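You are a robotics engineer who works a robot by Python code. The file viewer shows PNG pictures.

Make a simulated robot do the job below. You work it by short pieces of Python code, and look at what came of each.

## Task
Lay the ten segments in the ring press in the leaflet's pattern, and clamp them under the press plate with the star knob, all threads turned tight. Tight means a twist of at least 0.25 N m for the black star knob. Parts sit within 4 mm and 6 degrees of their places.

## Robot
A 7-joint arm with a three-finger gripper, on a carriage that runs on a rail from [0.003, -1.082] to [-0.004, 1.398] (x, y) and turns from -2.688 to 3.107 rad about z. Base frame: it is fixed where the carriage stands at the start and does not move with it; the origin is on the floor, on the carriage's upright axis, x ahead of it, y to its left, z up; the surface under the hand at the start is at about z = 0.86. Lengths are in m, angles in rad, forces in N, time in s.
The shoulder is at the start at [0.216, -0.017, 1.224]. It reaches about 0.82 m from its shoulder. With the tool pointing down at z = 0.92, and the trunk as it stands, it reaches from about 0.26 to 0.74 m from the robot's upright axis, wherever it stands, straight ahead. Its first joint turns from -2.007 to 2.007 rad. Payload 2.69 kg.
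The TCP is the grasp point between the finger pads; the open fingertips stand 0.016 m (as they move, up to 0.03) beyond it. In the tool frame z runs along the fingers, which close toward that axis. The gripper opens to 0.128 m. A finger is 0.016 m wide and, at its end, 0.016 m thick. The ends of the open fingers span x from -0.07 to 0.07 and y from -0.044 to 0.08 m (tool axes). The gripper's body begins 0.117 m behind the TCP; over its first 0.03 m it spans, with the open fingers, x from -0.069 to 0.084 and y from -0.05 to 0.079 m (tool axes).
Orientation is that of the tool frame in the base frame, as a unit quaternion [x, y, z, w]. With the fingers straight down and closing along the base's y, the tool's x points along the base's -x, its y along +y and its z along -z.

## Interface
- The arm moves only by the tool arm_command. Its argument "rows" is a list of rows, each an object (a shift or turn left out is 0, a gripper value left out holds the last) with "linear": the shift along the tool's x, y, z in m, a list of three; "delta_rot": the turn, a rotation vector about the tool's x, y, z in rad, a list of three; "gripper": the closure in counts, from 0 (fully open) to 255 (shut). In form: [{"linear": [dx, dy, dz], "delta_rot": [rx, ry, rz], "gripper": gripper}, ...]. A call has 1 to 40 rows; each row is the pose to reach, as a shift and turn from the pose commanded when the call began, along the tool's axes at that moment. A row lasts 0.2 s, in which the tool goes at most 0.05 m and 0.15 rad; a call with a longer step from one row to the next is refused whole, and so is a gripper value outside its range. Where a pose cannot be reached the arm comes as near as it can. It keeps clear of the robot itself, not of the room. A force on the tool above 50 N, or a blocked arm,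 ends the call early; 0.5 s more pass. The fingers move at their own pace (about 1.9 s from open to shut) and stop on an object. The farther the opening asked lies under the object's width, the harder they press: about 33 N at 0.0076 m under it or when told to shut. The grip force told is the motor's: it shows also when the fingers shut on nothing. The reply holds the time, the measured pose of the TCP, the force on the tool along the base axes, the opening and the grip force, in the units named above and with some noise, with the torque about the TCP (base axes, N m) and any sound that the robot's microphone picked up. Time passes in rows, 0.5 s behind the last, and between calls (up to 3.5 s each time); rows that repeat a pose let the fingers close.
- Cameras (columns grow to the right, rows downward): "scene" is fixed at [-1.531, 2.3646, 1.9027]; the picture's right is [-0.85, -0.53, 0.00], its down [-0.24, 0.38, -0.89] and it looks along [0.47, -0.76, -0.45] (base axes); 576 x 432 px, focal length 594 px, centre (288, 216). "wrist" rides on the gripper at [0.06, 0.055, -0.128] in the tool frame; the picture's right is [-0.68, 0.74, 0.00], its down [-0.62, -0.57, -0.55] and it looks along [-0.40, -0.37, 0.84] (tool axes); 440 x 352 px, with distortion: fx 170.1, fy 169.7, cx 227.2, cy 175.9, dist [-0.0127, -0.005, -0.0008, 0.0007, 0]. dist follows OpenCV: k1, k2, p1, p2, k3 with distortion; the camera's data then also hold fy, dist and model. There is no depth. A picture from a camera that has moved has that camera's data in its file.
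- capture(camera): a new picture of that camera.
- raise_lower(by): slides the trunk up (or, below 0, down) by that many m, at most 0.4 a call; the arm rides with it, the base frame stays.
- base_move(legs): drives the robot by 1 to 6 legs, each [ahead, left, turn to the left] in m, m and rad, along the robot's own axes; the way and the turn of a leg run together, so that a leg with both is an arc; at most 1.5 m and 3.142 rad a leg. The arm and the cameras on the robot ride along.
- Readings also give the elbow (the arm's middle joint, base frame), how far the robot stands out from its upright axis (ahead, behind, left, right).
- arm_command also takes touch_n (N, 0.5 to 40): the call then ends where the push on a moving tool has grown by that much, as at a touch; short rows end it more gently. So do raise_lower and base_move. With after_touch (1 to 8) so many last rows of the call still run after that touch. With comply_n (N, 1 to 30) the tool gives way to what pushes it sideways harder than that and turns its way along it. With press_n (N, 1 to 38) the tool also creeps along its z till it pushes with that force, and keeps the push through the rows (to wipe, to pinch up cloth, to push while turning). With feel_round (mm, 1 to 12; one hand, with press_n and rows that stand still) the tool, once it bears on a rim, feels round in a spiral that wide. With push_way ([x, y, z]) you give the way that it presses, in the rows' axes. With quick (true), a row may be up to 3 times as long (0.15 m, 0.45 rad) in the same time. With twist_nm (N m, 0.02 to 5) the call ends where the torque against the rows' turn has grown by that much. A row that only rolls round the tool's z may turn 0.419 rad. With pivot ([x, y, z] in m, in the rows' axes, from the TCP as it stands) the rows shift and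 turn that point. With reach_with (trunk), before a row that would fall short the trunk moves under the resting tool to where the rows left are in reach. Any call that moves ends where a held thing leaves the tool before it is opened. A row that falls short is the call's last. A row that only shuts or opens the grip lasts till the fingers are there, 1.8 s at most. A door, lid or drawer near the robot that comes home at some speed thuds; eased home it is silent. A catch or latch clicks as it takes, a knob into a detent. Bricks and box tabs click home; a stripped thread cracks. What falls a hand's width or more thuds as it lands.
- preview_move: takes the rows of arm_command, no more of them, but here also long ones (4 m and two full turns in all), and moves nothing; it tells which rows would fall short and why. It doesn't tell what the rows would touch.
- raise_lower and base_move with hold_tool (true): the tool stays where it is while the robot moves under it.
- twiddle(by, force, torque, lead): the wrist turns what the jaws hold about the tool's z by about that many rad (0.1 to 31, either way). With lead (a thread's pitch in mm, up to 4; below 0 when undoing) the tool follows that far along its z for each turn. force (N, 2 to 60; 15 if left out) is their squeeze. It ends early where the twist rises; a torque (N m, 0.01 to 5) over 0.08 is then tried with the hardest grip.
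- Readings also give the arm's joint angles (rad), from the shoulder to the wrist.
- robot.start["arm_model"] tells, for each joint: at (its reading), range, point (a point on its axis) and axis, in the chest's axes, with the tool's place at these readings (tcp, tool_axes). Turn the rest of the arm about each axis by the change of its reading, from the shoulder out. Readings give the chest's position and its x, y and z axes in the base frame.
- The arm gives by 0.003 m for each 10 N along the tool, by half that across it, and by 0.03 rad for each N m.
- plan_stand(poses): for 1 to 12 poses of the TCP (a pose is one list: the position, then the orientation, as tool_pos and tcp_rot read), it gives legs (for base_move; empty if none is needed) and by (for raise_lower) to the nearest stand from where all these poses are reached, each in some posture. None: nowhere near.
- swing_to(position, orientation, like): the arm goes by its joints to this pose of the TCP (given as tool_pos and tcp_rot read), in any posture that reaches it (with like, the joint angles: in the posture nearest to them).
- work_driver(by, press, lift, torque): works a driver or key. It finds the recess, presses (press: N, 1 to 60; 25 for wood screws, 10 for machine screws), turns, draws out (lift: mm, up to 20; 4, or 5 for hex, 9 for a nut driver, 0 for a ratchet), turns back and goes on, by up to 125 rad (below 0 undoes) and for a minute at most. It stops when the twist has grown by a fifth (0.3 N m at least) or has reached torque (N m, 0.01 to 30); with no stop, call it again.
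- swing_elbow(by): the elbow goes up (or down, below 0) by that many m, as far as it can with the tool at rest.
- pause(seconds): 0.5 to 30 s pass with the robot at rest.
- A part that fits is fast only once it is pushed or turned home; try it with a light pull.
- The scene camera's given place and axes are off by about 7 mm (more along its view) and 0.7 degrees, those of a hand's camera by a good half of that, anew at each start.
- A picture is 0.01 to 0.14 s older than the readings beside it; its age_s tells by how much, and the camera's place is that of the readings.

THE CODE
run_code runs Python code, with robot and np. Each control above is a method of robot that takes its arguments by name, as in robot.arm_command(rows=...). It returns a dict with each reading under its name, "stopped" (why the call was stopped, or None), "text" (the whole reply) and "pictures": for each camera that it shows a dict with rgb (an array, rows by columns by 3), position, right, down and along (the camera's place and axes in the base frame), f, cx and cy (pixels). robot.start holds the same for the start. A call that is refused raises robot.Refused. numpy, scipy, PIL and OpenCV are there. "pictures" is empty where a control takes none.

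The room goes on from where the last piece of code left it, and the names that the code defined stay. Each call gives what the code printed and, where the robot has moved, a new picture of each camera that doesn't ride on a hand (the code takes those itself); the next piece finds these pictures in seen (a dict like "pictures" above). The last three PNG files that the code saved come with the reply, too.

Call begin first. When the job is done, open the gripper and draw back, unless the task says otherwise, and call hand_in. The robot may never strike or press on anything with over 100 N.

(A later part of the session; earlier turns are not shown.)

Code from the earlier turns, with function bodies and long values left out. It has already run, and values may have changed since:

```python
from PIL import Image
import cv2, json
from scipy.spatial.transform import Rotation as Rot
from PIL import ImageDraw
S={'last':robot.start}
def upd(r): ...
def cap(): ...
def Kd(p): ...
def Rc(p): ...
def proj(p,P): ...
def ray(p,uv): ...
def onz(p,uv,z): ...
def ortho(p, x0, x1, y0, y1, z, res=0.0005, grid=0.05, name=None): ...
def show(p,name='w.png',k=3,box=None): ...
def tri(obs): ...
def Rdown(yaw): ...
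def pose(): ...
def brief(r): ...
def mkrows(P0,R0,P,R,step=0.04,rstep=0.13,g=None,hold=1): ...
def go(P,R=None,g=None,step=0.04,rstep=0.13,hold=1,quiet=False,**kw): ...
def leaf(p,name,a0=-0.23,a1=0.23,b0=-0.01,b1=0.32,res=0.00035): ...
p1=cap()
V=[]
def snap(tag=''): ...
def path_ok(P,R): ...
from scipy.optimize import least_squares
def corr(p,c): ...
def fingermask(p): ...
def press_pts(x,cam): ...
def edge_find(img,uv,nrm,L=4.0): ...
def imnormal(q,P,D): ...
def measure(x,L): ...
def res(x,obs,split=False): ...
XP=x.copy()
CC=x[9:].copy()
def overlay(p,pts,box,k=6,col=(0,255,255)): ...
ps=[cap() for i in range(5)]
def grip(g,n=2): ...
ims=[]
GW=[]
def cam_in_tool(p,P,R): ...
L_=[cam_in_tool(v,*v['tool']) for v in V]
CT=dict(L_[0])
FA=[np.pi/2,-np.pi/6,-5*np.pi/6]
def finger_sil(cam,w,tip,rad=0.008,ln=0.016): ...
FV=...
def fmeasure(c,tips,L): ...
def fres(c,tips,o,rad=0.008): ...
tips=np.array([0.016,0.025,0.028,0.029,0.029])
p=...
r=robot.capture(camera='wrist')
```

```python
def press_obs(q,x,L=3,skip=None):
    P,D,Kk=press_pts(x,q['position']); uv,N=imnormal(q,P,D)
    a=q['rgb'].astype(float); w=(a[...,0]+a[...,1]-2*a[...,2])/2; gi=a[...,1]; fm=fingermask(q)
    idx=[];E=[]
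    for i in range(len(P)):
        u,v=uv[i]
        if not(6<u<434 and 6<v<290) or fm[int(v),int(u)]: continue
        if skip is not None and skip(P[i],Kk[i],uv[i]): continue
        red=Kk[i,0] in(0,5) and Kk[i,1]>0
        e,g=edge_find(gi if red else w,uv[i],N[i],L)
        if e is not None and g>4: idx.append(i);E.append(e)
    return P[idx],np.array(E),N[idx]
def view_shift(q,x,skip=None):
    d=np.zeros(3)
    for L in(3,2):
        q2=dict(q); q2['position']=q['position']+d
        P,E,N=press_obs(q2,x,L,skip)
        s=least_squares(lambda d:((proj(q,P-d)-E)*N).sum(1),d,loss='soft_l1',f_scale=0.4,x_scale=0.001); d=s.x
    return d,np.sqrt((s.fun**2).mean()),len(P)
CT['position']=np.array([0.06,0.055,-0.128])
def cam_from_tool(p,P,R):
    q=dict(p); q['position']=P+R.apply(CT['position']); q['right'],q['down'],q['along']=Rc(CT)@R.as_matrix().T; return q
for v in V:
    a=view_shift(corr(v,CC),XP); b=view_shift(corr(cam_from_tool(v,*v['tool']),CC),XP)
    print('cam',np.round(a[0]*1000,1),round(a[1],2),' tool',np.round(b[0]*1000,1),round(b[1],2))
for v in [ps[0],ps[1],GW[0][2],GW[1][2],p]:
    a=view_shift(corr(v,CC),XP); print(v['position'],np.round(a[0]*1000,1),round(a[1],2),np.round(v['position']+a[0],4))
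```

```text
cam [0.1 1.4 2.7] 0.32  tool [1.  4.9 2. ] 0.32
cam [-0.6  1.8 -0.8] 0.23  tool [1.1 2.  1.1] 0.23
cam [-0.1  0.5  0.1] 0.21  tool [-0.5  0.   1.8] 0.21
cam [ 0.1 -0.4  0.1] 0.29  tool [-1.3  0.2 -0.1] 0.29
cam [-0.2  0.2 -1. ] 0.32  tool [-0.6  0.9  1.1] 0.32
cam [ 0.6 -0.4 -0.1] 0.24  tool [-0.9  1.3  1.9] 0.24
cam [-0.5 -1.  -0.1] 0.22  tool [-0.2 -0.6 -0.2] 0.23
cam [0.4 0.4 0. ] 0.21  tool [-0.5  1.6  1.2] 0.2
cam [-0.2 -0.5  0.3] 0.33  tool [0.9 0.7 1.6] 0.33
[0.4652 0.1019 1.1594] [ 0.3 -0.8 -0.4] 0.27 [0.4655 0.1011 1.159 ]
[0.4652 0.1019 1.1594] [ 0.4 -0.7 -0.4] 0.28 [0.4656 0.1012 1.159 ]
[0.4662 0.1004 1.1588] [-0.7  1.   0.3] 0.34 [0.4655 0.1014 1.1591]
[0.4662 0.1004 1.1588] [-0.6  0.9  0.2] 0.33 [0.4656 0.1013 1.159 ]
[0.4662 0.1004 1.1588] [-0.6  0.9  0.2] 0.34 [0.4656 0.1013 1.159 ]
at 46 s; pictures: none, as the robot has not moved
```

```python
pp=dict(ps[0]); pp['tool']=pose(); V.append(pp)
nv=len(V)
def pert(q,d):
    q=dict(q); q['position']=q['position']+d[:3]; q['right'],q['down'],q['along']=Rc(q)@Rot.from_rotvec(d[3:]).as_matrix().T; return q
z=np.r_[XP,tips,0.008,np.zeros(6*nv)]
def unpack(z): return z[:15],z[15:20],z[20],z[21:].reshape(nv,6)
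for L in(2.5,2):
    x,tp,rad,dv=unpack(z)
    ob=[]
    for v,d in zip(V,dv):
        q=pert(corr(v,x[9:]),d)
        P,D,Kk=press_pts(x,q['position']); uv,N=imnormal(q,P,D)
        P2,E,N2=press_obs(q,x,L); idx=[int(np.argmin(np.linalg.norm(P-a,axis=1))) for a in P2]
        ob.append((np.array(idx),E,N2))
    fo=fmeasure(x[9:],tp,L)
    def jres(z):
        x,tp,rad,dv=unpack(z); out=[]
        for v,d,(idx,E,N) in zip(V,dv,ob):
            q=pert(corr(v,x[9:]),d); P,_,_=press_pts(x,v['position'])
            out.append(((proj(q,P[idx])-E)*N).sum(1)/0.5)
        out+=[o/0.6 for o in fres(x[9:],tp,fo,rad)]
        out+=[(dv[:,:3]/0.0006).ravel(),(dv[:,3:]/0.0015).ravel(),[(tp[0]-0.016)/0.0004]]
        return np.concatenate(out)
    s=least_squares(jres,z,loss='soft_l1',f_scale=1.5,x_scale=0.001,max_nfev=8); z=s.x
    x,tp,rad,dv=unpack(z)
    print(np.round(x,4).tolist(),np.round(tp,4),rad,[round(float(np.sqrt((o**2).mean())),2) for o in fres(x[9:],tp,fo,rad)])
print(np.round(dv*1000,1))
cov=np.linalg.inv(s.jac.T@s.jac); print(np.round(np.sqrt(np.diag(cov))[:21]*1000,2))
XP=x.copy(); CC=x[9:].copy(); tips=tp.copy()
CTC=corr(CT,CC); print(CTC['position'])
```

```text
[0.5397, 0.0608, 0.0032, 0.8845, 0.888, 0.0492, 0.8885, 0.075, 0.0879, -0.0036, 0.0031, -0.01, -0.0061, -0.0055, 0.0035] [0.0161 0.0269 0.0295 0.0297 0.0294] 0.0074990818046057495 [0.23, 0.2, 0.75, 0.35, 0.29, 0.38, 0.19, 0.18]
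[0.5397, 0.0608, 0.0035, 0.8846, 0.888, 0.0492, 0.8886, 0.0751, 0.088, -0.0036, 0.0031, -0.0101, -0.0061, -0.0055, 0.0038] [0.0161 0.0272 0.0297 0.0298 0.0295] 0.007519673447779652 [0.23, 0.2, 0.69, 0.34, 0.21, 0.31, 0.17, 0.15]
[[-0.4 -0.1  0.3 -0.8  0.2 -0.6]
 [-0.8  1.  -0.5  2.   1.3  0. ]
 [-0.2  0.7  0.2  0.6  0.3 -0.2]
 [ 0.4 -0.1  0.3 -0.4 -0.2 -0. ]
 [ 0.1  0.2 -0.4  0.3  0.1 -0. ]
 [ 0.8 -0.4 -0.1 -0.7 -1.5  0.4]
 [-0.6 -0.5  0.3 -1.1  0.4 -0.2]
 [ 0.2  0.3  0.2  0.9 -0.3 -0.1]
 [ 0.3 -0.2  0.2  0.1 -1.1 -0.1]
 [ 0.  -0.6 -0.4 -0.9  0.1 -0.4]]
[0.27 0.28 2.64 0.85 0.85 0.13 0.86 0.19 0.23 0.29 0.38 0.38 1.65 1.54
 0.92 0.4  0.63 0.65 0.64 0.64 0.05]
[ 0.06459246  0.05433745 -0.13819245]
at 46 s; pictures: none, as the robot has not moved
```

```python
r=grip(0)
r=upd(robot.base_move(legs=[[0,0.25,0]])); print(r['text'])
def snapc(tag=''):
    p=corr(cap(),CC); p['tool']=pose(); p['tag']=tag; return p
W=[]
views=[([0.50,0.30,1.01],0.75),([0.50,0.38,1.02],-2.35),([0.62,0.36,1.01],-0.8),([0.64,0.40,1.00],0.75)]
for P,yw in views:
    if not path_ok(P,Rdown(yw)): break
    r=go(P,Rdown(yw),hold=3); print(r['joint angles'])
    W.append(snapc())
ims=[w['rgb'] for w in W]
while len(ims)<4: ims.append(ims[0]*0)
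Image.fromarray(np.vstack([np.hstack(ims[:2]),np.hstack(ims[2:])])).resize((1760,1408),Image.BICUBIC).save('w.png')
```

```text
t: 50.2
tool_pos: [0.5456, 0.3533, 1.03]
tcp_rot: [-0.369, 0.93, -0.001, -0.001]
wrist_force: [0.9, 0.0, -0.2]
torque: [0.03, 0.02, 0.02]
grip_width: 0.1281
finger_force: 0.0
joint angles: [-0.642, 0.623, 0.613, 1.887, -0.197, 0.75, -0.925]
elbow: [0.3793, 0.3512, 1.4764]
trunk travel left (down, up): [-0.878, 0.112]
robot x, y, heading: [-0.0018, 0.25, 0.002]
stands out: [0.634, 0.219, 1.356, 1.544]
chest position: [-0.0005, 0.2518, 1.2616]
chest axes: [[1.0, 0.003, 0.0], [-0.003, 1.0, 0.0004], [0.0, -0.0004, 1.0]]
t 51.3 pos [0.4999, 0.3002, 1.0101] rot [-0.365, 0.931, 0.001, 0.0] F [0.2, 0.4, -0.4] T [0.03, 0.02, -0.02] w 0.1281 ff 0.0 stop None
[-0.614, 0.754, 0.564, 2.133, -0.129, 0.515, -1.018]
t 56.8 pos [0.4986, 0.3812, 1.0205] rot [0.923, 0.385, -0.002, -0.001] F [-0.1, 1.0, 0.3] T [-0.06, -0.01, 0.03] w 0.1281 ff 0.1 stop None
[-1.065, 1.093, 0.641, 1.874, -0.19, 0.731, 2.135]
t 59.9 pos [0.621, 0.3602, 1.0087] rot [0.388, 0.922, -0.001, 0.002] F [0.1, 0.3, 0.2] T [0.01, 0.02, -0.02] w 0.1281 ff 0.0 stop None
[-0.611, 0.572, 0.848, 1.473, -0.26, 0.955, 0.59]
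t 63.0 pos [0.6404, 0.399, 1.0003] rot [-0.367, 0.93, 0.001, 0.001] F [0.3, 0.0, 0.3] T [0.01, -0.01, -0.02] w 0.1281 ff 0.1 stop None
[-0.4, 0.209, 0.899, 1.4, -0.26, 0.983, -0.82]
at 63 s; pictures: scene, w.png
```

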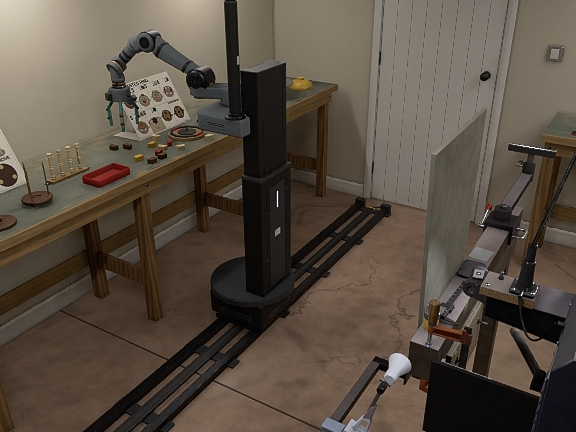

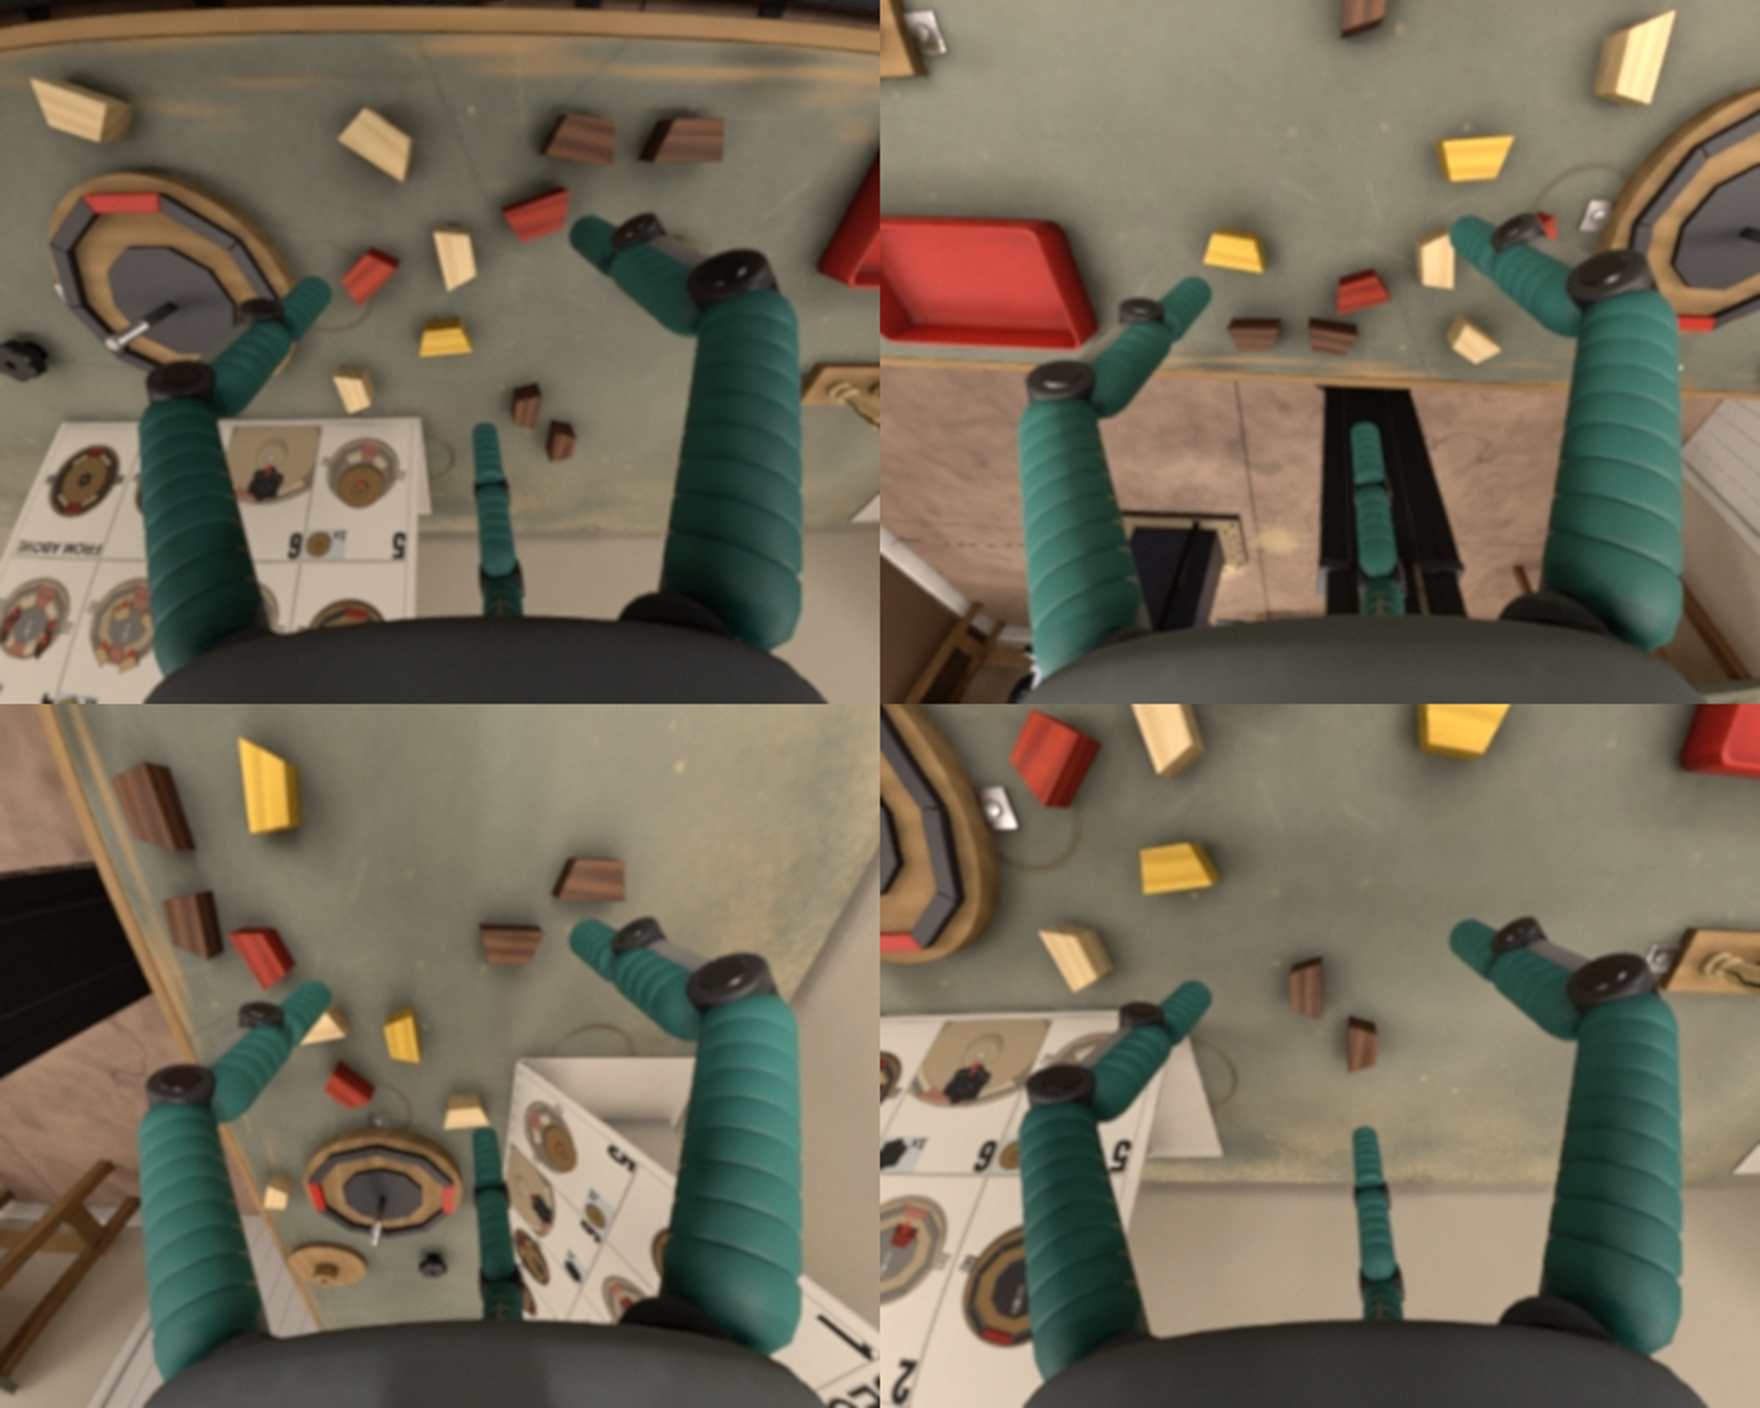

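```python
from scipy.spatial import ConvexHull
D2=np.pi/180
SEG={'R1':[0.520,0.231,-137*D2],'R2':[0.472,0.358,-20*D2],'P1':[0.503,0.301,103*D2],'P2':[0.428,0.250,150*D2],'P3':[0.637,0.202,98*D2],'P4':[0.405,0.055,160*D2],
'D1':[0.426,0.380,172*D2],'D2':[0.423,0.450,182*D2],'D3':[0.660,0.374,-90*D2],'D4':[0.712,0.420,95*D2],'Y1':[0.577,0.292,185*D2],'Y2':[0.503,0.465,-7*D2]}
DIM=np.array([0.047,0.032,0.024,0.865,0.887]) # Lo,Li,W,z0,zt
def seg_local(dim):
    Lo,Li,Wd,z0,zt=dim
    c=np.array([[-Lo/2,-Wd/2],[Lo/2,-Wd/2],[Li/2,Wd/2],[-Li/2,Wd/2]])
    return np.r_[np.c_[c,[z0]*4],np.c_[c,[zt]*4]]
def seg_verts(s,dim):
    Lc=seg_local(dim); a=s[2]-np.pi/2
    Rz=np.array([[np.cos(a),-np.sin(a),0],[np.sin(a),np.cos(a),0],[0,0,1]])
    return Lc@Rz.T+[s[0],s[1],0]
EDG=[(0,1),(1,2),(2,3),(3,0),(4,5),(5,6),(6,7),(7,4),(0,4),(1,5),(2,6),(3,7)]
def draw_wire(p,vs,box=None,k=3,top=False):
    if box is None: box=(0,0,440,352)
    a=p['rgb'][box[1]:box[3],box[0]:box[2]]
    I=Image.fromarray(a).resize((a.shape[1]*k,a.shape[0]*k),Image.BICUBIC);D=ImageDraw.Draw(I)
    for Vx in vs:
        uv=proj(p,Vx)
        if uv.min()<-1000: continue
        uv=(uv-box[:2]+0.5)*k
        for i,j in EDG:
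            if top and min(i,j)<4: continue
            D.line([tuple(uv[i]),tuple(uv[j])],fill=(0,255,255) if min(i,j)>=4 else (0,90,255))
    return I
ortho(W[0],0.36,0.76,0.0,0.52,0.887,res=0.0004,name='o.png')
draw_wire(W[0],[seg_verts(s,DIM) for s in SEG.values()],(0,0,440,250),4,True).save('w.png')
```

```text
at 63 s; pictures: o.png, w.png
```

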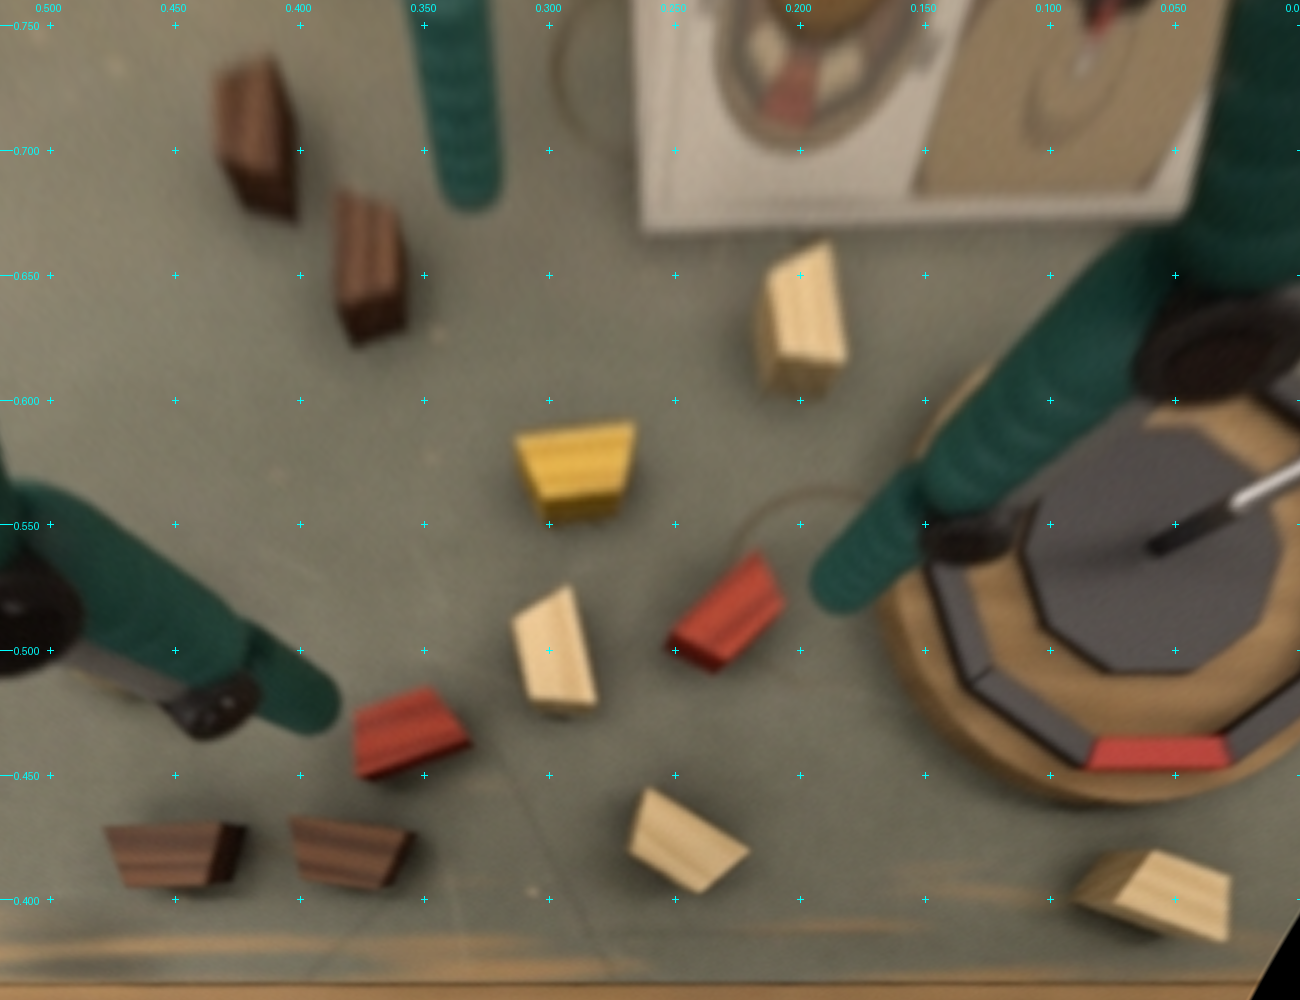

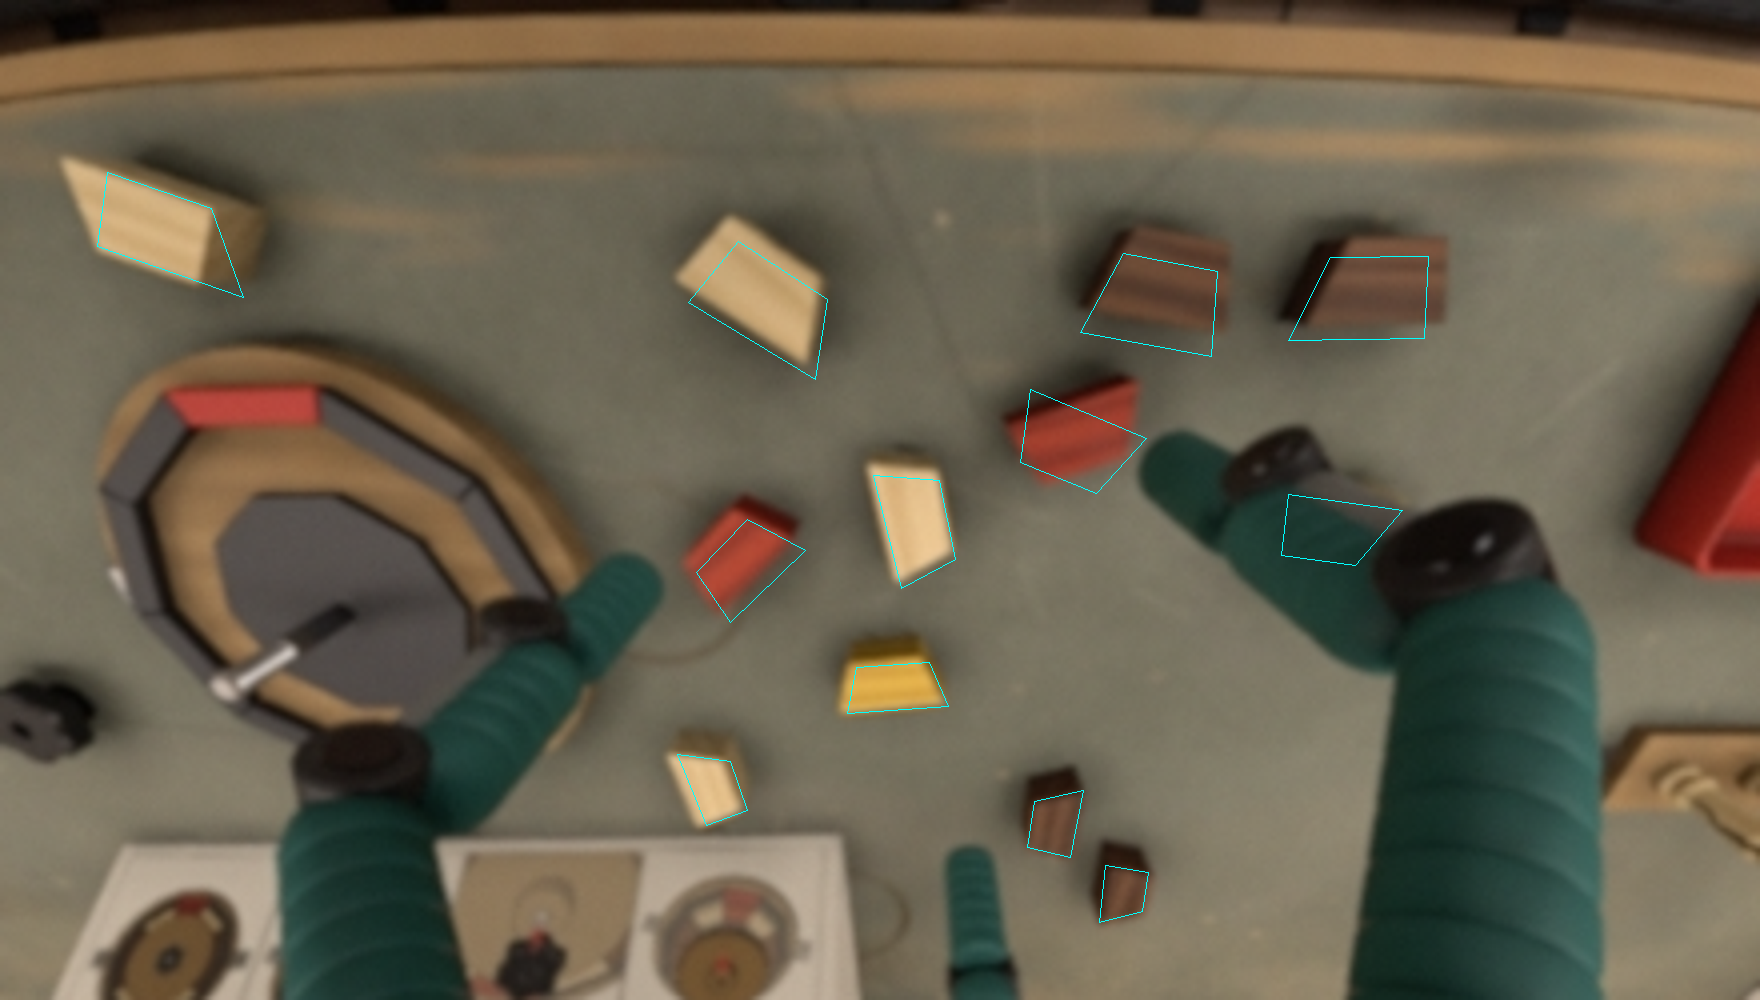

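```python
SEG={'R1':[0.517,0.227,-135*D2],'R2':[0.467,0.357,17*D2],'P1':[0.501,0.299,103*D2],'P2':[0.423,0.247,150*D2],'P3':[0.637,0.199,98*D2],'P4':[0.402,0.049,-20*D2],
'D1':[0.419,0.382,172*D2],'D2':[0.418,0.454,182*D2],'D3':[0.660,0.373,-90*D2],'D4':[0.712,0.420,95*D2],'Y1':[0.575,0.290,185*D2],'Y2':[0.497,0.467,-7*D2]}
def sil_edges(q,Vx):
    uv=proj(q,Vx); h=ConvexHull(uv).vertices
    return [(h[i],h[(i+1)%len(h)]) for i in range(len(h))],uv
def chan(rgb,kind):
    a=rgb.astype(float)
    if kind=='R': return a[...,0]-a[...,1]
    if kind=='D': return (a[...,0]-a[...,1])*1.0-0.45*a[...,1]
    return a[...,0]-a[...,2]
def occl_mask(p):
    a=p['rgb'].astype(float)
    m=(a[...,1]>a[...,0]*1.25+5)
    m=cv2.morphologyEx(m.astype(np.uint8),cv2.MORPH_CLOSE,np.ones((25,25),np.uint8))
    return cv2.dilate(m,np.ones((11,11),np.uint8))>0
def seg_obs(q,Vx,kind,L,mask=None):
    uv=proj(q,Vx)
    if uv.min()<-100: return []
    ed,uv=sil_edges(q,Vx); c=uv.mean(0); im=-chan(q['rgb'],kind); out=[]
    if mask is None: mask=occl_mask(q)
    for i,j in ed:
        ln=np.linalg.norm(uv[j]-uv[i])
        if ln<6: continue
        t=(uv[j]-uv[i])/ln; n=np.array([-t[1],t[0]]); n*=np.sign(n@(uv[i]-c))
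        for f in np.linspace(2.5/ln,1-2.5/ln,max(1,int((ln-5)/2.5)+1)):
            u=proj(q,Vx[i]*(1-f)+Vx[j]*f)
            if not(5<u[0]<435 and 5<u[1]<290) or mask[int(u[1]),int(u[0])]: continue
            e,g=edge_find(im,u,n,L)
            if e is not None and g>2.5: out.append((i,j,f,e[0],e[1],n[0],n[1]))
    return np.array(out)
def seg_res(q,Vx,o):
    if len(o)==0: return np.zeros(0)
    i=o[:,0].astype(int);j=o[:,1].astype(int);f=o[:,2:3]
    return ((proj(q,Vx[i]*(1-f)+Vx[j]*f)-o[:,3:5])*o[:,5:7]).sum(1)
keys=list(SEG); WV=W+[corr(V[0],CC),corr(V[1],CC),corr(V[6],CC)]
masks=[occl_mask(q) for q in WV]
z=np.r_[DIM,np.concatenate([SEG[k] for k in keys]),np.zeros(3*len(WV))]
for L in (5,4,3,2,1.5):
    def up(z): return z[:5],z[5:41].reshape(12,3),z[41:].reshape(-1,3)
    dm,sg,dv=up(z)
    ob=[[seg_obs(q,seg_verts(s_,dm)-d,k[0],L,m) for s_,k in zip(sg,keys)] for q,m,d in zip(WV,masks,dv)]
    def f(z):
        dm,sg,dv=up(z); vs=[seg_verts(s_,dm) for s_ in sg]
        return np.concatenate([seg_res(q,v-d,o)/0.5 for q,oo,d in zip(WV,ob,dv) for v,o in zip(vs,oo)]+[dv.ravel()/0.0006])
    s=least_squares(f,z,loss='cauchy',f_scale=1.5,x_scale='jac',max_nfev=10); z=s.x
    print(L,np.round(z[:5],4),np.median(np.abs(s.fun))*0.5)
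dm,sg,dv=up(z); DIM=dm.copy(); print(np.round(dv*1000,1))
for k,s_ in zip(keys,sg): SEG[k]=s_.copy(); print(k,np.round(s_[:2],4),round(s_[2]/D2,1))
draw_wire(W[0],[seg_verts(s_,DIM)-dv[0] for s_ in SEG.values()],(0,0,440,250),4).save('w.png')
draw_wire(W[2],[seg_verts(s_,DIM)-dv[2] for s_ in SEG.values()],(0,0,440,250),4).save('w2.png')
```

```text
5 [0.0474 0.0317 0.0248 0.8651 0.8877] 0.20925132321208345
4 [0.0474 0.0316 0.0248 0.8652 0.8878] 0.19401699432742137
3 [0.0474 0.0316 0.0248 0.8652 0.8878] 0.19597362435963017
2 [0.0475 0.0316 0.0248 0.8653 0.8878] 0.19075051310026775
1.5 [0.0475 0.0316 0.0248 0.8652 0.8878] 0.1905132924652993
[[-0.   1.1 -0.7]
 [ 1.4 -0.6  1.1]
 [ 0.5  0.3  0.4]
 [-1.3 -0.1  0.8]
 [ 0.2 -0.2 -0.8]
 [-0.2  1.   0. ]
 [-0.4 -0.5 -0.5]]
R1 [0.5156 0.2273] -135.7
R2 [0.4688 0.3603] 19.9
P1 [0.4994 0.3001] 102.9
P2 [0.422  0.2481] 148.1
P3 [0.6367 0.1995] 99.2
P4 [0.4034 0.0502] -19.9
D1 [0.4188 0.3833] 172.6
D2 [0.418  0.4549] 182.4
D3 [0.6607 0.3754] -89.8
D4 [0.7141 0.4234] 91.2
Y1 [0.5749 0.2895] 186.9
Y2 [0.4994 0.4658] -6.7
at 63 s; pictures: w.png, w2.png
```

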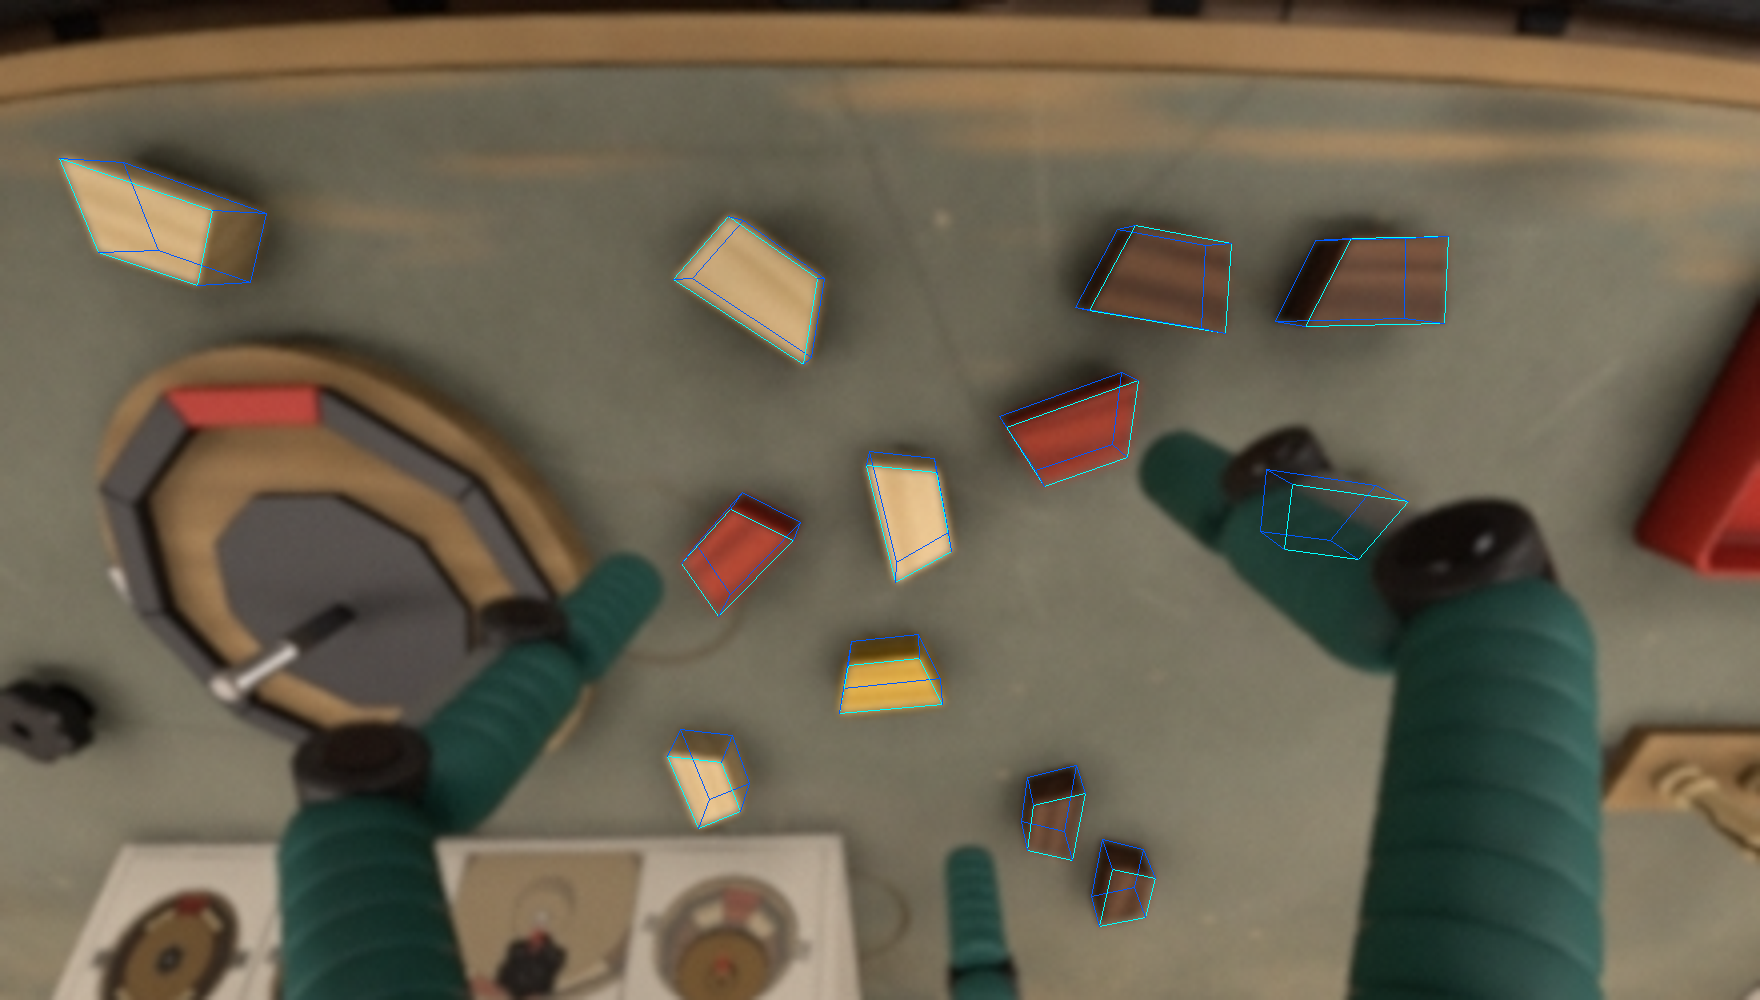

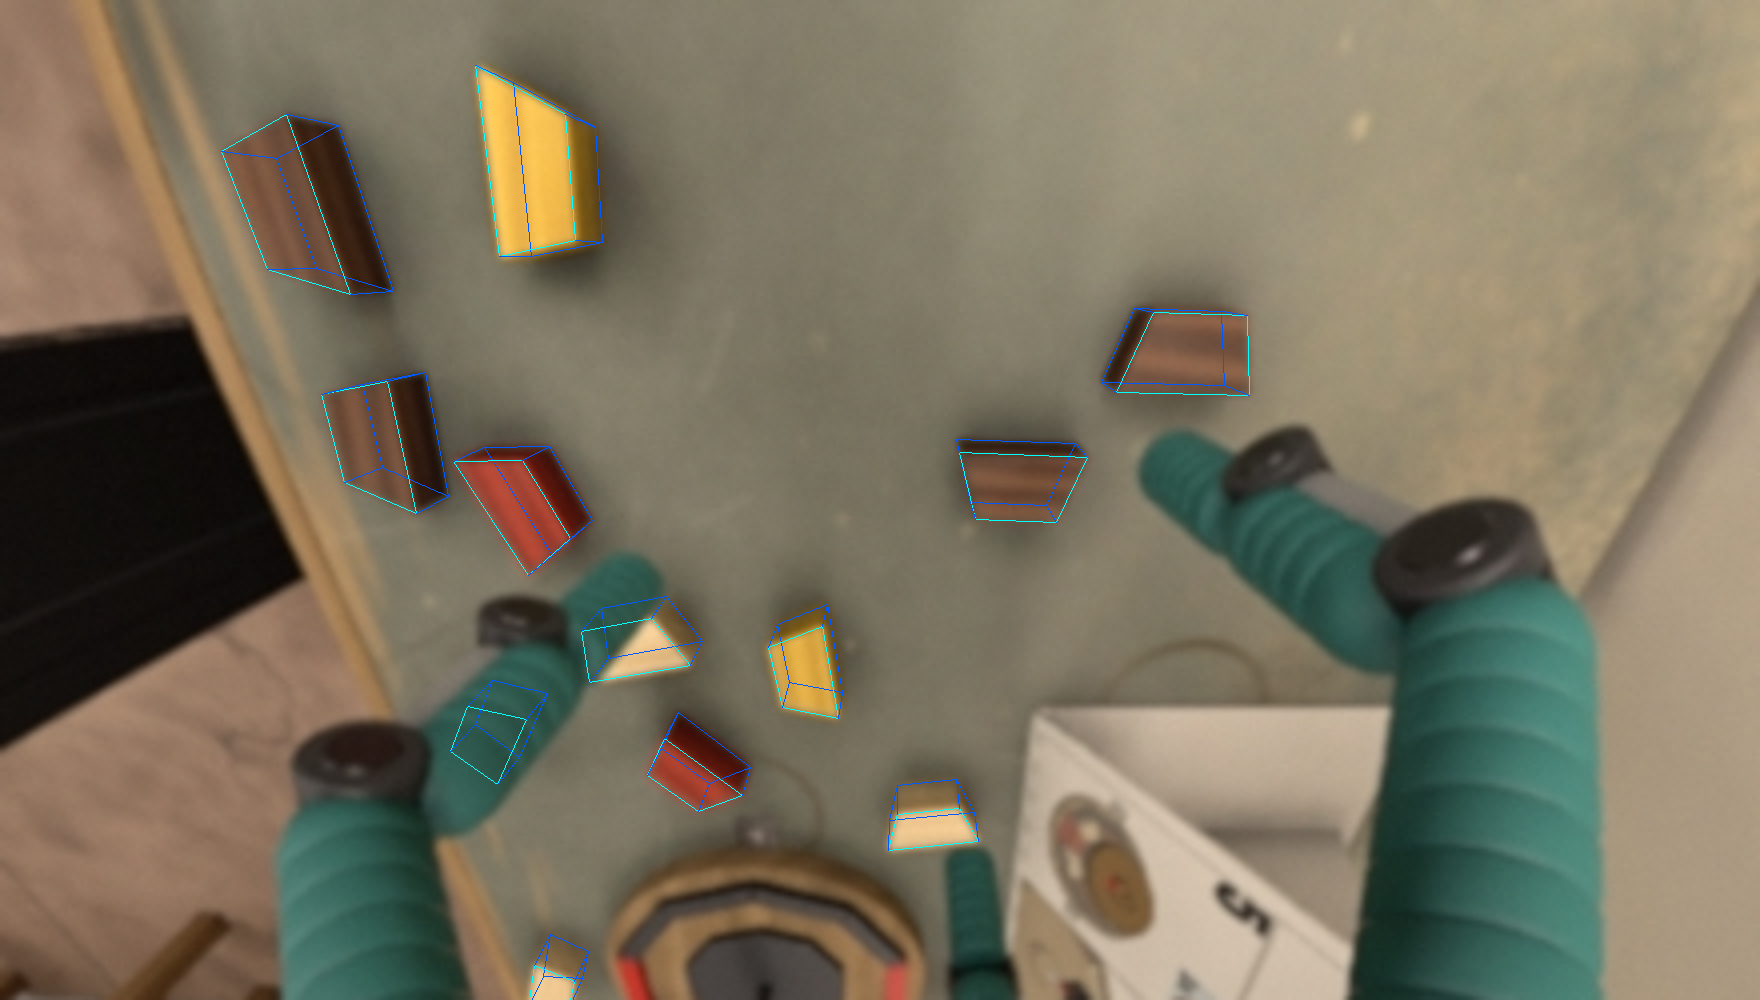

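```python
def fingerplane(rgb,a):
    q=dict(CTC); q['rgb']=rgb
    rr,zz=np.meshgrid(np.arange(-0.01,0.11,0.00025),np.arange(-0.10,0.04,0.00025))
    uv=proj(q,np.stack([rr*np.cos(a),rr*np.sin(a),zz],-1)).astype(np.float32)
    I=Image.fromarray(cv2.remap(rgb,uv[...,0],uv[...,1],cv2.INTER_CUBIC));D=ImageDraw.Draw(I)
    for r_ in np.arange(0,0.11,0.02):
        for z_ in np.arange(-0.08,0.04,0.02):
            u=(r_+0.01)/0.00025;v=(z_+0.1)/0.00025; D.line([(u-4,v),(u+4,v)],fill='yellow');D.line([(u,v-4),(u,v+4)],fill='yellow'); D.text((u+3,v+2),'%d,%d'%(round(r_*1000),round(z_*1000)),fill='yellow')
    return np.array(I)
Image.fromarray(np.hstack([fingerplane(GW[i][2]['rgb'],FA[1]) for i in (0,1,2)])).save('a.png')
# rod top
ob=[]
for i in (0,1,2,6,7,9):
    q=corr(V[i],CC); a=cv2.GaussianBlur(q['rgb'].astype(float).min(2),(0,0),1.5)
    u=proj(q,[XP[0],XP[1],0.955]); x0_,y0_=int(u[0])-8,int(u[1])-8
    sub=a[y0_:y0_+17,x0_:x0_+17]; m=np.clip(sub-(sub.max()-12),0,None); yy,xx=np.mgrid[:17,:17]
    ob.append((q,(x0_+(m*xx).sum()/m.sum(),y0_+(m*yy).sum()/m.sum())))
print(tri(ob))
def pdist(pt,poly):
    d=1e9
    for i in range(4):
        a,b=poly[i],poly[(i+1)%4]; t=np.clip((pt-a)@(b-a)/((b-a)@(b-a)),0,1); d=min(d,np.linalg.norm(pt-a-t*(b-a)))
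    return d*(-1 if cv2.pointPolygonTest((poly*1000).astype(np.float32),tuple((pt*1000).astype(float)),False)>0 else 1)
OFFY=0.0067
def fingers_at(s,w,off=OFFY):
    ey=np.array([np.cos(s[2]),np.sin(s[2])]); ex=np.array([-ey[1],ey[0]])
    c=np.array(s[:2])-ey*off
    return [c+(w/2+0.008)*(np.cos(a)*ex+np.sin(a)*ey) for a in FA]
for k in keys[:10]:
    for w in (0.038,0.05):
        o=[(round((pdist(f_,seg_verts(SEG[j],DIM)[:4,:2])-0.008)*1000,1),j) for f_ in fingers_at(SEG[k],w) for j in keys if j!=k]
        print(k,w,sorted(o)[:2],end='   ')
    print()
```

```text
(array([0.54017386, 0.06178334, 0.94853778]), [0.0013475819792093638, 0.0029200729427669345, 0.005105460006455257, 0.0009344431996282084, 0.001105069957292852, 0.00011938592433638545])
R1 0.038 [(np.float64(23.6), 'P1'), (np.float64(43.0), 'Y1')]   R1 0.05 [(np.float64(17.6), 'P1'), (np.float64(42.8), 'Y1')]   
R2 0.038 [(np.float64(3.5), 'D1'), (np.float64(24.6), 'P1')]   R2 0.05 [(np.float64(-1.6), 'D1'), (np.float64(21.7), 'P1')]   
P1 0.038 [(np.float64(21.0), 'R2'), (np.float64(26.8), 'R1')]   P1 0.05 [(np.float64(15.6), 'R2'), (np.float64(22.4), 'Y1')]   
P2 0.038 [(np.float64(29.4), 'P1'), (np.float64(43.8), 'R1')]   P2 0.05 [(np.float64(23.6), 'P1'), (np.float64(40.4), 'R1')]   
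P3 0.038 [(np.float64(56.6), 'Y1'), (np.float64(79.3), 'R1')]   P3 0.05 [(np.float64(51.7), 'Y1'), (np.float64(77.3), 'R1')]   
P4 0.038 [(np.float64(137.0), 'P2'), (np.float64(170.1), 'P2')]   P4 0.05 [(np.float64(131.4), 'P2'), (np.float64(167.9), 'R1')]   
D1 0.038 [(np.float64(11.6), 'R2'), (np.float64(18.5), 'R2')]   D1 0.05 [(np.float64(11.3), 'R2'), (np.float64(19.1), 'D2')]   
D2 0.038 [(np.float64(19.7), 'D1'), (np.float64(38.5), 'Y2')]   D2 0.05 [(np.float64(15.6), 'D1'), (np.float64(37.0), 'Y2')]   
D3 0.038 [(np.float64(8.2), 'D4'), (np.float64(47.5), 'D4')]   D3 0.05 [(np.float64(3.9), 'D4'), (np.float64(51.8), 'D4')]   
D4 0.038 [(np.float64(8.3), 'D3'), (np.float64(47.8), 'D3')]   D4 0.05 [(np.float64(3.8), 'D3'), (np.float64(52.2), 'D3')]
at 63 s; pictures: a.png
```

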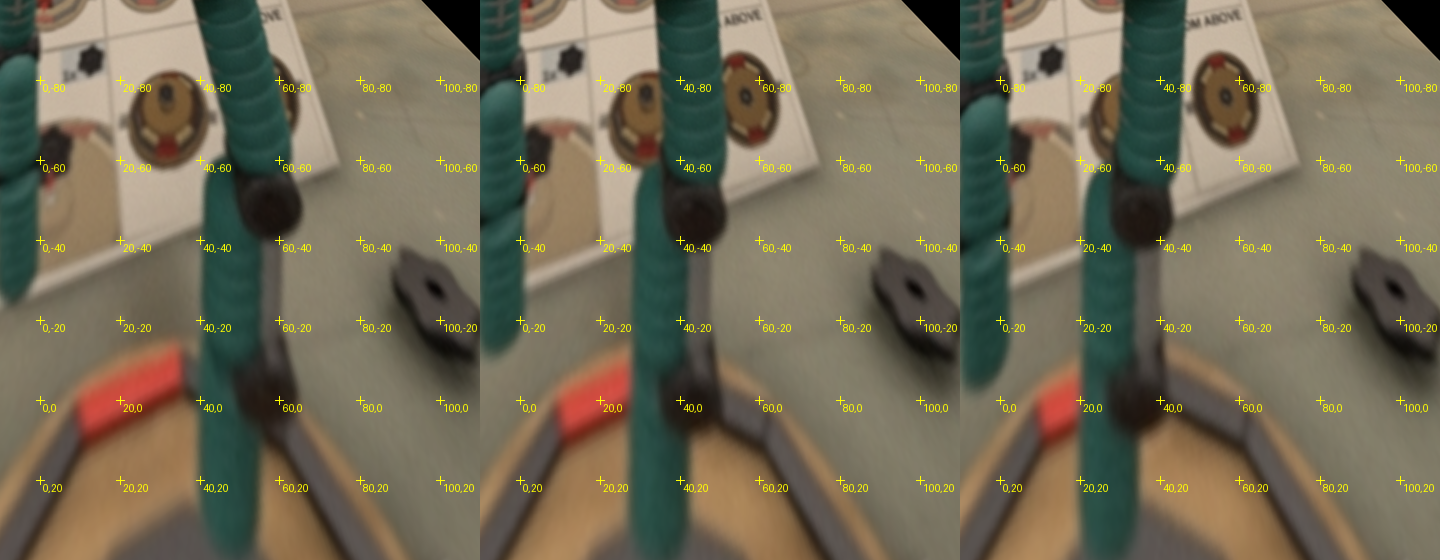

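```python
S['cmd']=pose(); S['yaw']=0.75; S['g']=0
def wrap(a): return (a+np.pi)%(2*np.pi)-np.pi
def yaw_of(R):
    y=R.apply([0,1,0]); return np.arctan2(y[1],y[0])-np.pi/2
def send(rows,blend=0.25,**kw):
    P0,R0=S['cmd']
    r=upd(robot.arm_command(rows=rows,**kw))
    Pm,Rm=pose()
    l=rows[-1]; P=P0+R0.apply(l.get('linear',[0,0,0])); R=R0*Rot.from_rotvec(l.get('delta_rot',[0,0,0]))
    if 'gripper' in l: S['g']=l['gripper']
    e=np.linalg.norm(Pm-P); er=(R.inv()*Rm).magnitude()
    if r['stopped'] or e>0.005 or er>0.03 or 'press_n' in kw:
        P,R=Pm,Rm; print('  resync',r['stopped'],round(e,4),round(er,3))
    else:
        P=P+blend*(Pm-P); R=R*Rot.from_rotvec(blend*(R.inv()*Rm).as_rotvec())
    S['cmd']=(P,R); S['yaw']+=wrap(yaw_of(R)-S['yaw'])
    for line in r['text'].split('\n'):
        if 'sound' in line or 'heard' in line or 'left the' in line: print('  !!',line)
    return r
def mv(P=None,yaw=None,g=None,step=0.035,hold=2,check=True,quiet=False,**kw):
    P0,R0=S['cmd']; y0=S['yaw']
    P=P0.copy() if P is None else np.array(P,float)
    yaw=y0 if yaw is None else yaw
    m=int(max(1,np.ceil(abs(yaw-y0)/2.9)))
    for i in range(1,m+1):
        rows=mkrows(*S['cmd'],P0+(P-P0)*i/m,Rdown(y0+(yaw-y0)*i/m),step,0.14,g,hold if i==m else 0)
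        if check:
            pv=robot.preview_move(rows=rows)['text']
            if 'every row' not in pv: raise Exception(pv)
        r=send(rows,**kw)
        if r['stopped']: break
    if not quiet: print('mv',r['tool_pos'],'yaw %.3f'%S['yaw'],'F',r['wrist_force'],'w',r['grip_width'],r['finger_force'],'j',r['joint angles'],r['stopped'])
    return r
def rel(d=(0,0,0),dyaw=0,g=None,step=0.01,hold=2,quiet=False,**kw):
    P0,R0=S['cmd']
    rows=mkrows(P0,R0,P0+np.array(d,float),Rot.from_euler('z',dyaw)*R0,step,0.1,g,hold)
    r=send(rows,blend=0.0,**kw)
    if not quiet: print('rel',r['tool_pos'],'F',r.get('mean force',r['wrist_force']),'T',r['torque'],'w',r['grip_width'],r['finger_force'],r['stopped'])
    return r
def grip(g,n=2):
    return send([{'gripper':g}]*n,blend=0.0)
def gcount(w): return int(round(255*(1-w/0.128)))
def look():
    # picture placed by the commanded pose: what is measured in it is relative to the hand
    p=cap(); P,R=S['cmd']; q=dict(p)
    q['position']=P+R.apply(CTC['position']); q['right'],q['down'],q['along']=Rc(CTC)@R.as_matrix().T
    q['tool']=(P.copy(),R); q['raw']=corr(p,CC); return q
def tool_mask(q,w,extra=0.0025):
    # the fingers as capsules in the picture
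    m=np.zeros((352,440),np.uint8)
    for a in FA:
        e=np.array([np.cos(a),np.sin(a),0])
        for (r0,z0,r1,z1,rad) in [(w/2+0.008,0.0217,w/2+0.008,-0.05,0.008),(w/2+0.016,0.0,w/2+0.017,-0.05,0.010),(w/2+0.017,-0.05,0.04,-0.12,0.010)]:
            for t in np.linspace(0,1,25):
                c=e*(r0+(r1-r0)*t)+[0,0,z0+(z1-z0)*t]; u=proj(CTC,c)
                if u.min()<-500: continue
                d=np.linalg.norm(c-CTC['position']); cv2.circle(m,(int(round(u[0])),int(round(u[1]))),int(np.ceil(172*(rad+extra)/d)),1,-1)
    return m>0
def fit_seg(q,s0,kind,dim,mask,Ls=(4,3,2,1.5),freez=True):
    z=np.r_[s0,0.0]
    for L in Ls:
        o=seg_obs(q,seg_verts(z[:3],dim)+[0,0,z[3]],kind,L,mask)
        s=least_squares(lambda z:np.r_[seg_res(q,seg_verts(z[:3],dim)+[0,0,z[3]],o)/0.5,z[3]/(0.0005 if freez else 1e-5)],z,loss='cauchy',f_scale=1.5,x_scale='jac'); z=s.x
    return z,len(o),float(np.median(np.abs(s.fun))*0.5)
def tcp_for(s,off=None):
    off=OFFY if off is None else off
    return np.array(s[:2])-off*np.array([np.cos(s[2]),np.sin(s[2])])
def pick_yaw(phi,P):
    by=S['last']['robot x, y, heading'][1]
    az=np.arctan2(P[1]-by,P[0]); mid=az-0.24
    return mid+wrap(phi-np.pi/2-mid)
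ZT=0.8652; ZG=ZT+0.0065+0.0297
def hover(k,w=0.05):
    s=SEG[k]; P=np.r_[tcp_for(s),0.932]; yw=pick_yaw(s[2],P)
    if S['cmd'][0][2]<0.999: mv([*S['cmd'][0][:2],1.0],quiet=True,hold=0)
    mv([P[0],P[1],1.0],yw,g=gcount(w),hold=0,quiet=True)
    mv(P,hold=3)
    return aim(k)
def aim(k,name='a.png'):
    q=look(); m=tool_mask(q,S['last']['grip_width'])
    z,n,e=fit_seg(q,SEG[k],k[0],DIM,m)
    print(k,'fit',np.round(z[:2],4),round(z[2]/D2,1),'dz',round(z[3],4),n,round(e,2),'shift',np.round((z[:2]-SEG[k][:2])*1000,1))
    SEG[k]=z[:3]; 
    draw_wire(q,[seg_verts(z[:3],DIM)+[0,0,z[3]]],(160,80,310,220),6).save(name)
    return q
q=hover('R1')
```

```text
mv [0.5206, 0.2322, 0.9325] yaw 2.346 F [0.5, 0.2, 0.3] w 0.0504 0.2 j [-0.07, 0.175, 0.794, 2.173, -0.072, 0.197, -2.473] None
R1 fit [0.5156 0.2266] -135.5 dz -0.0034 31 0.1 shift [ 0.  -0.7]
at 67 s; pictures: scene, a.png
```

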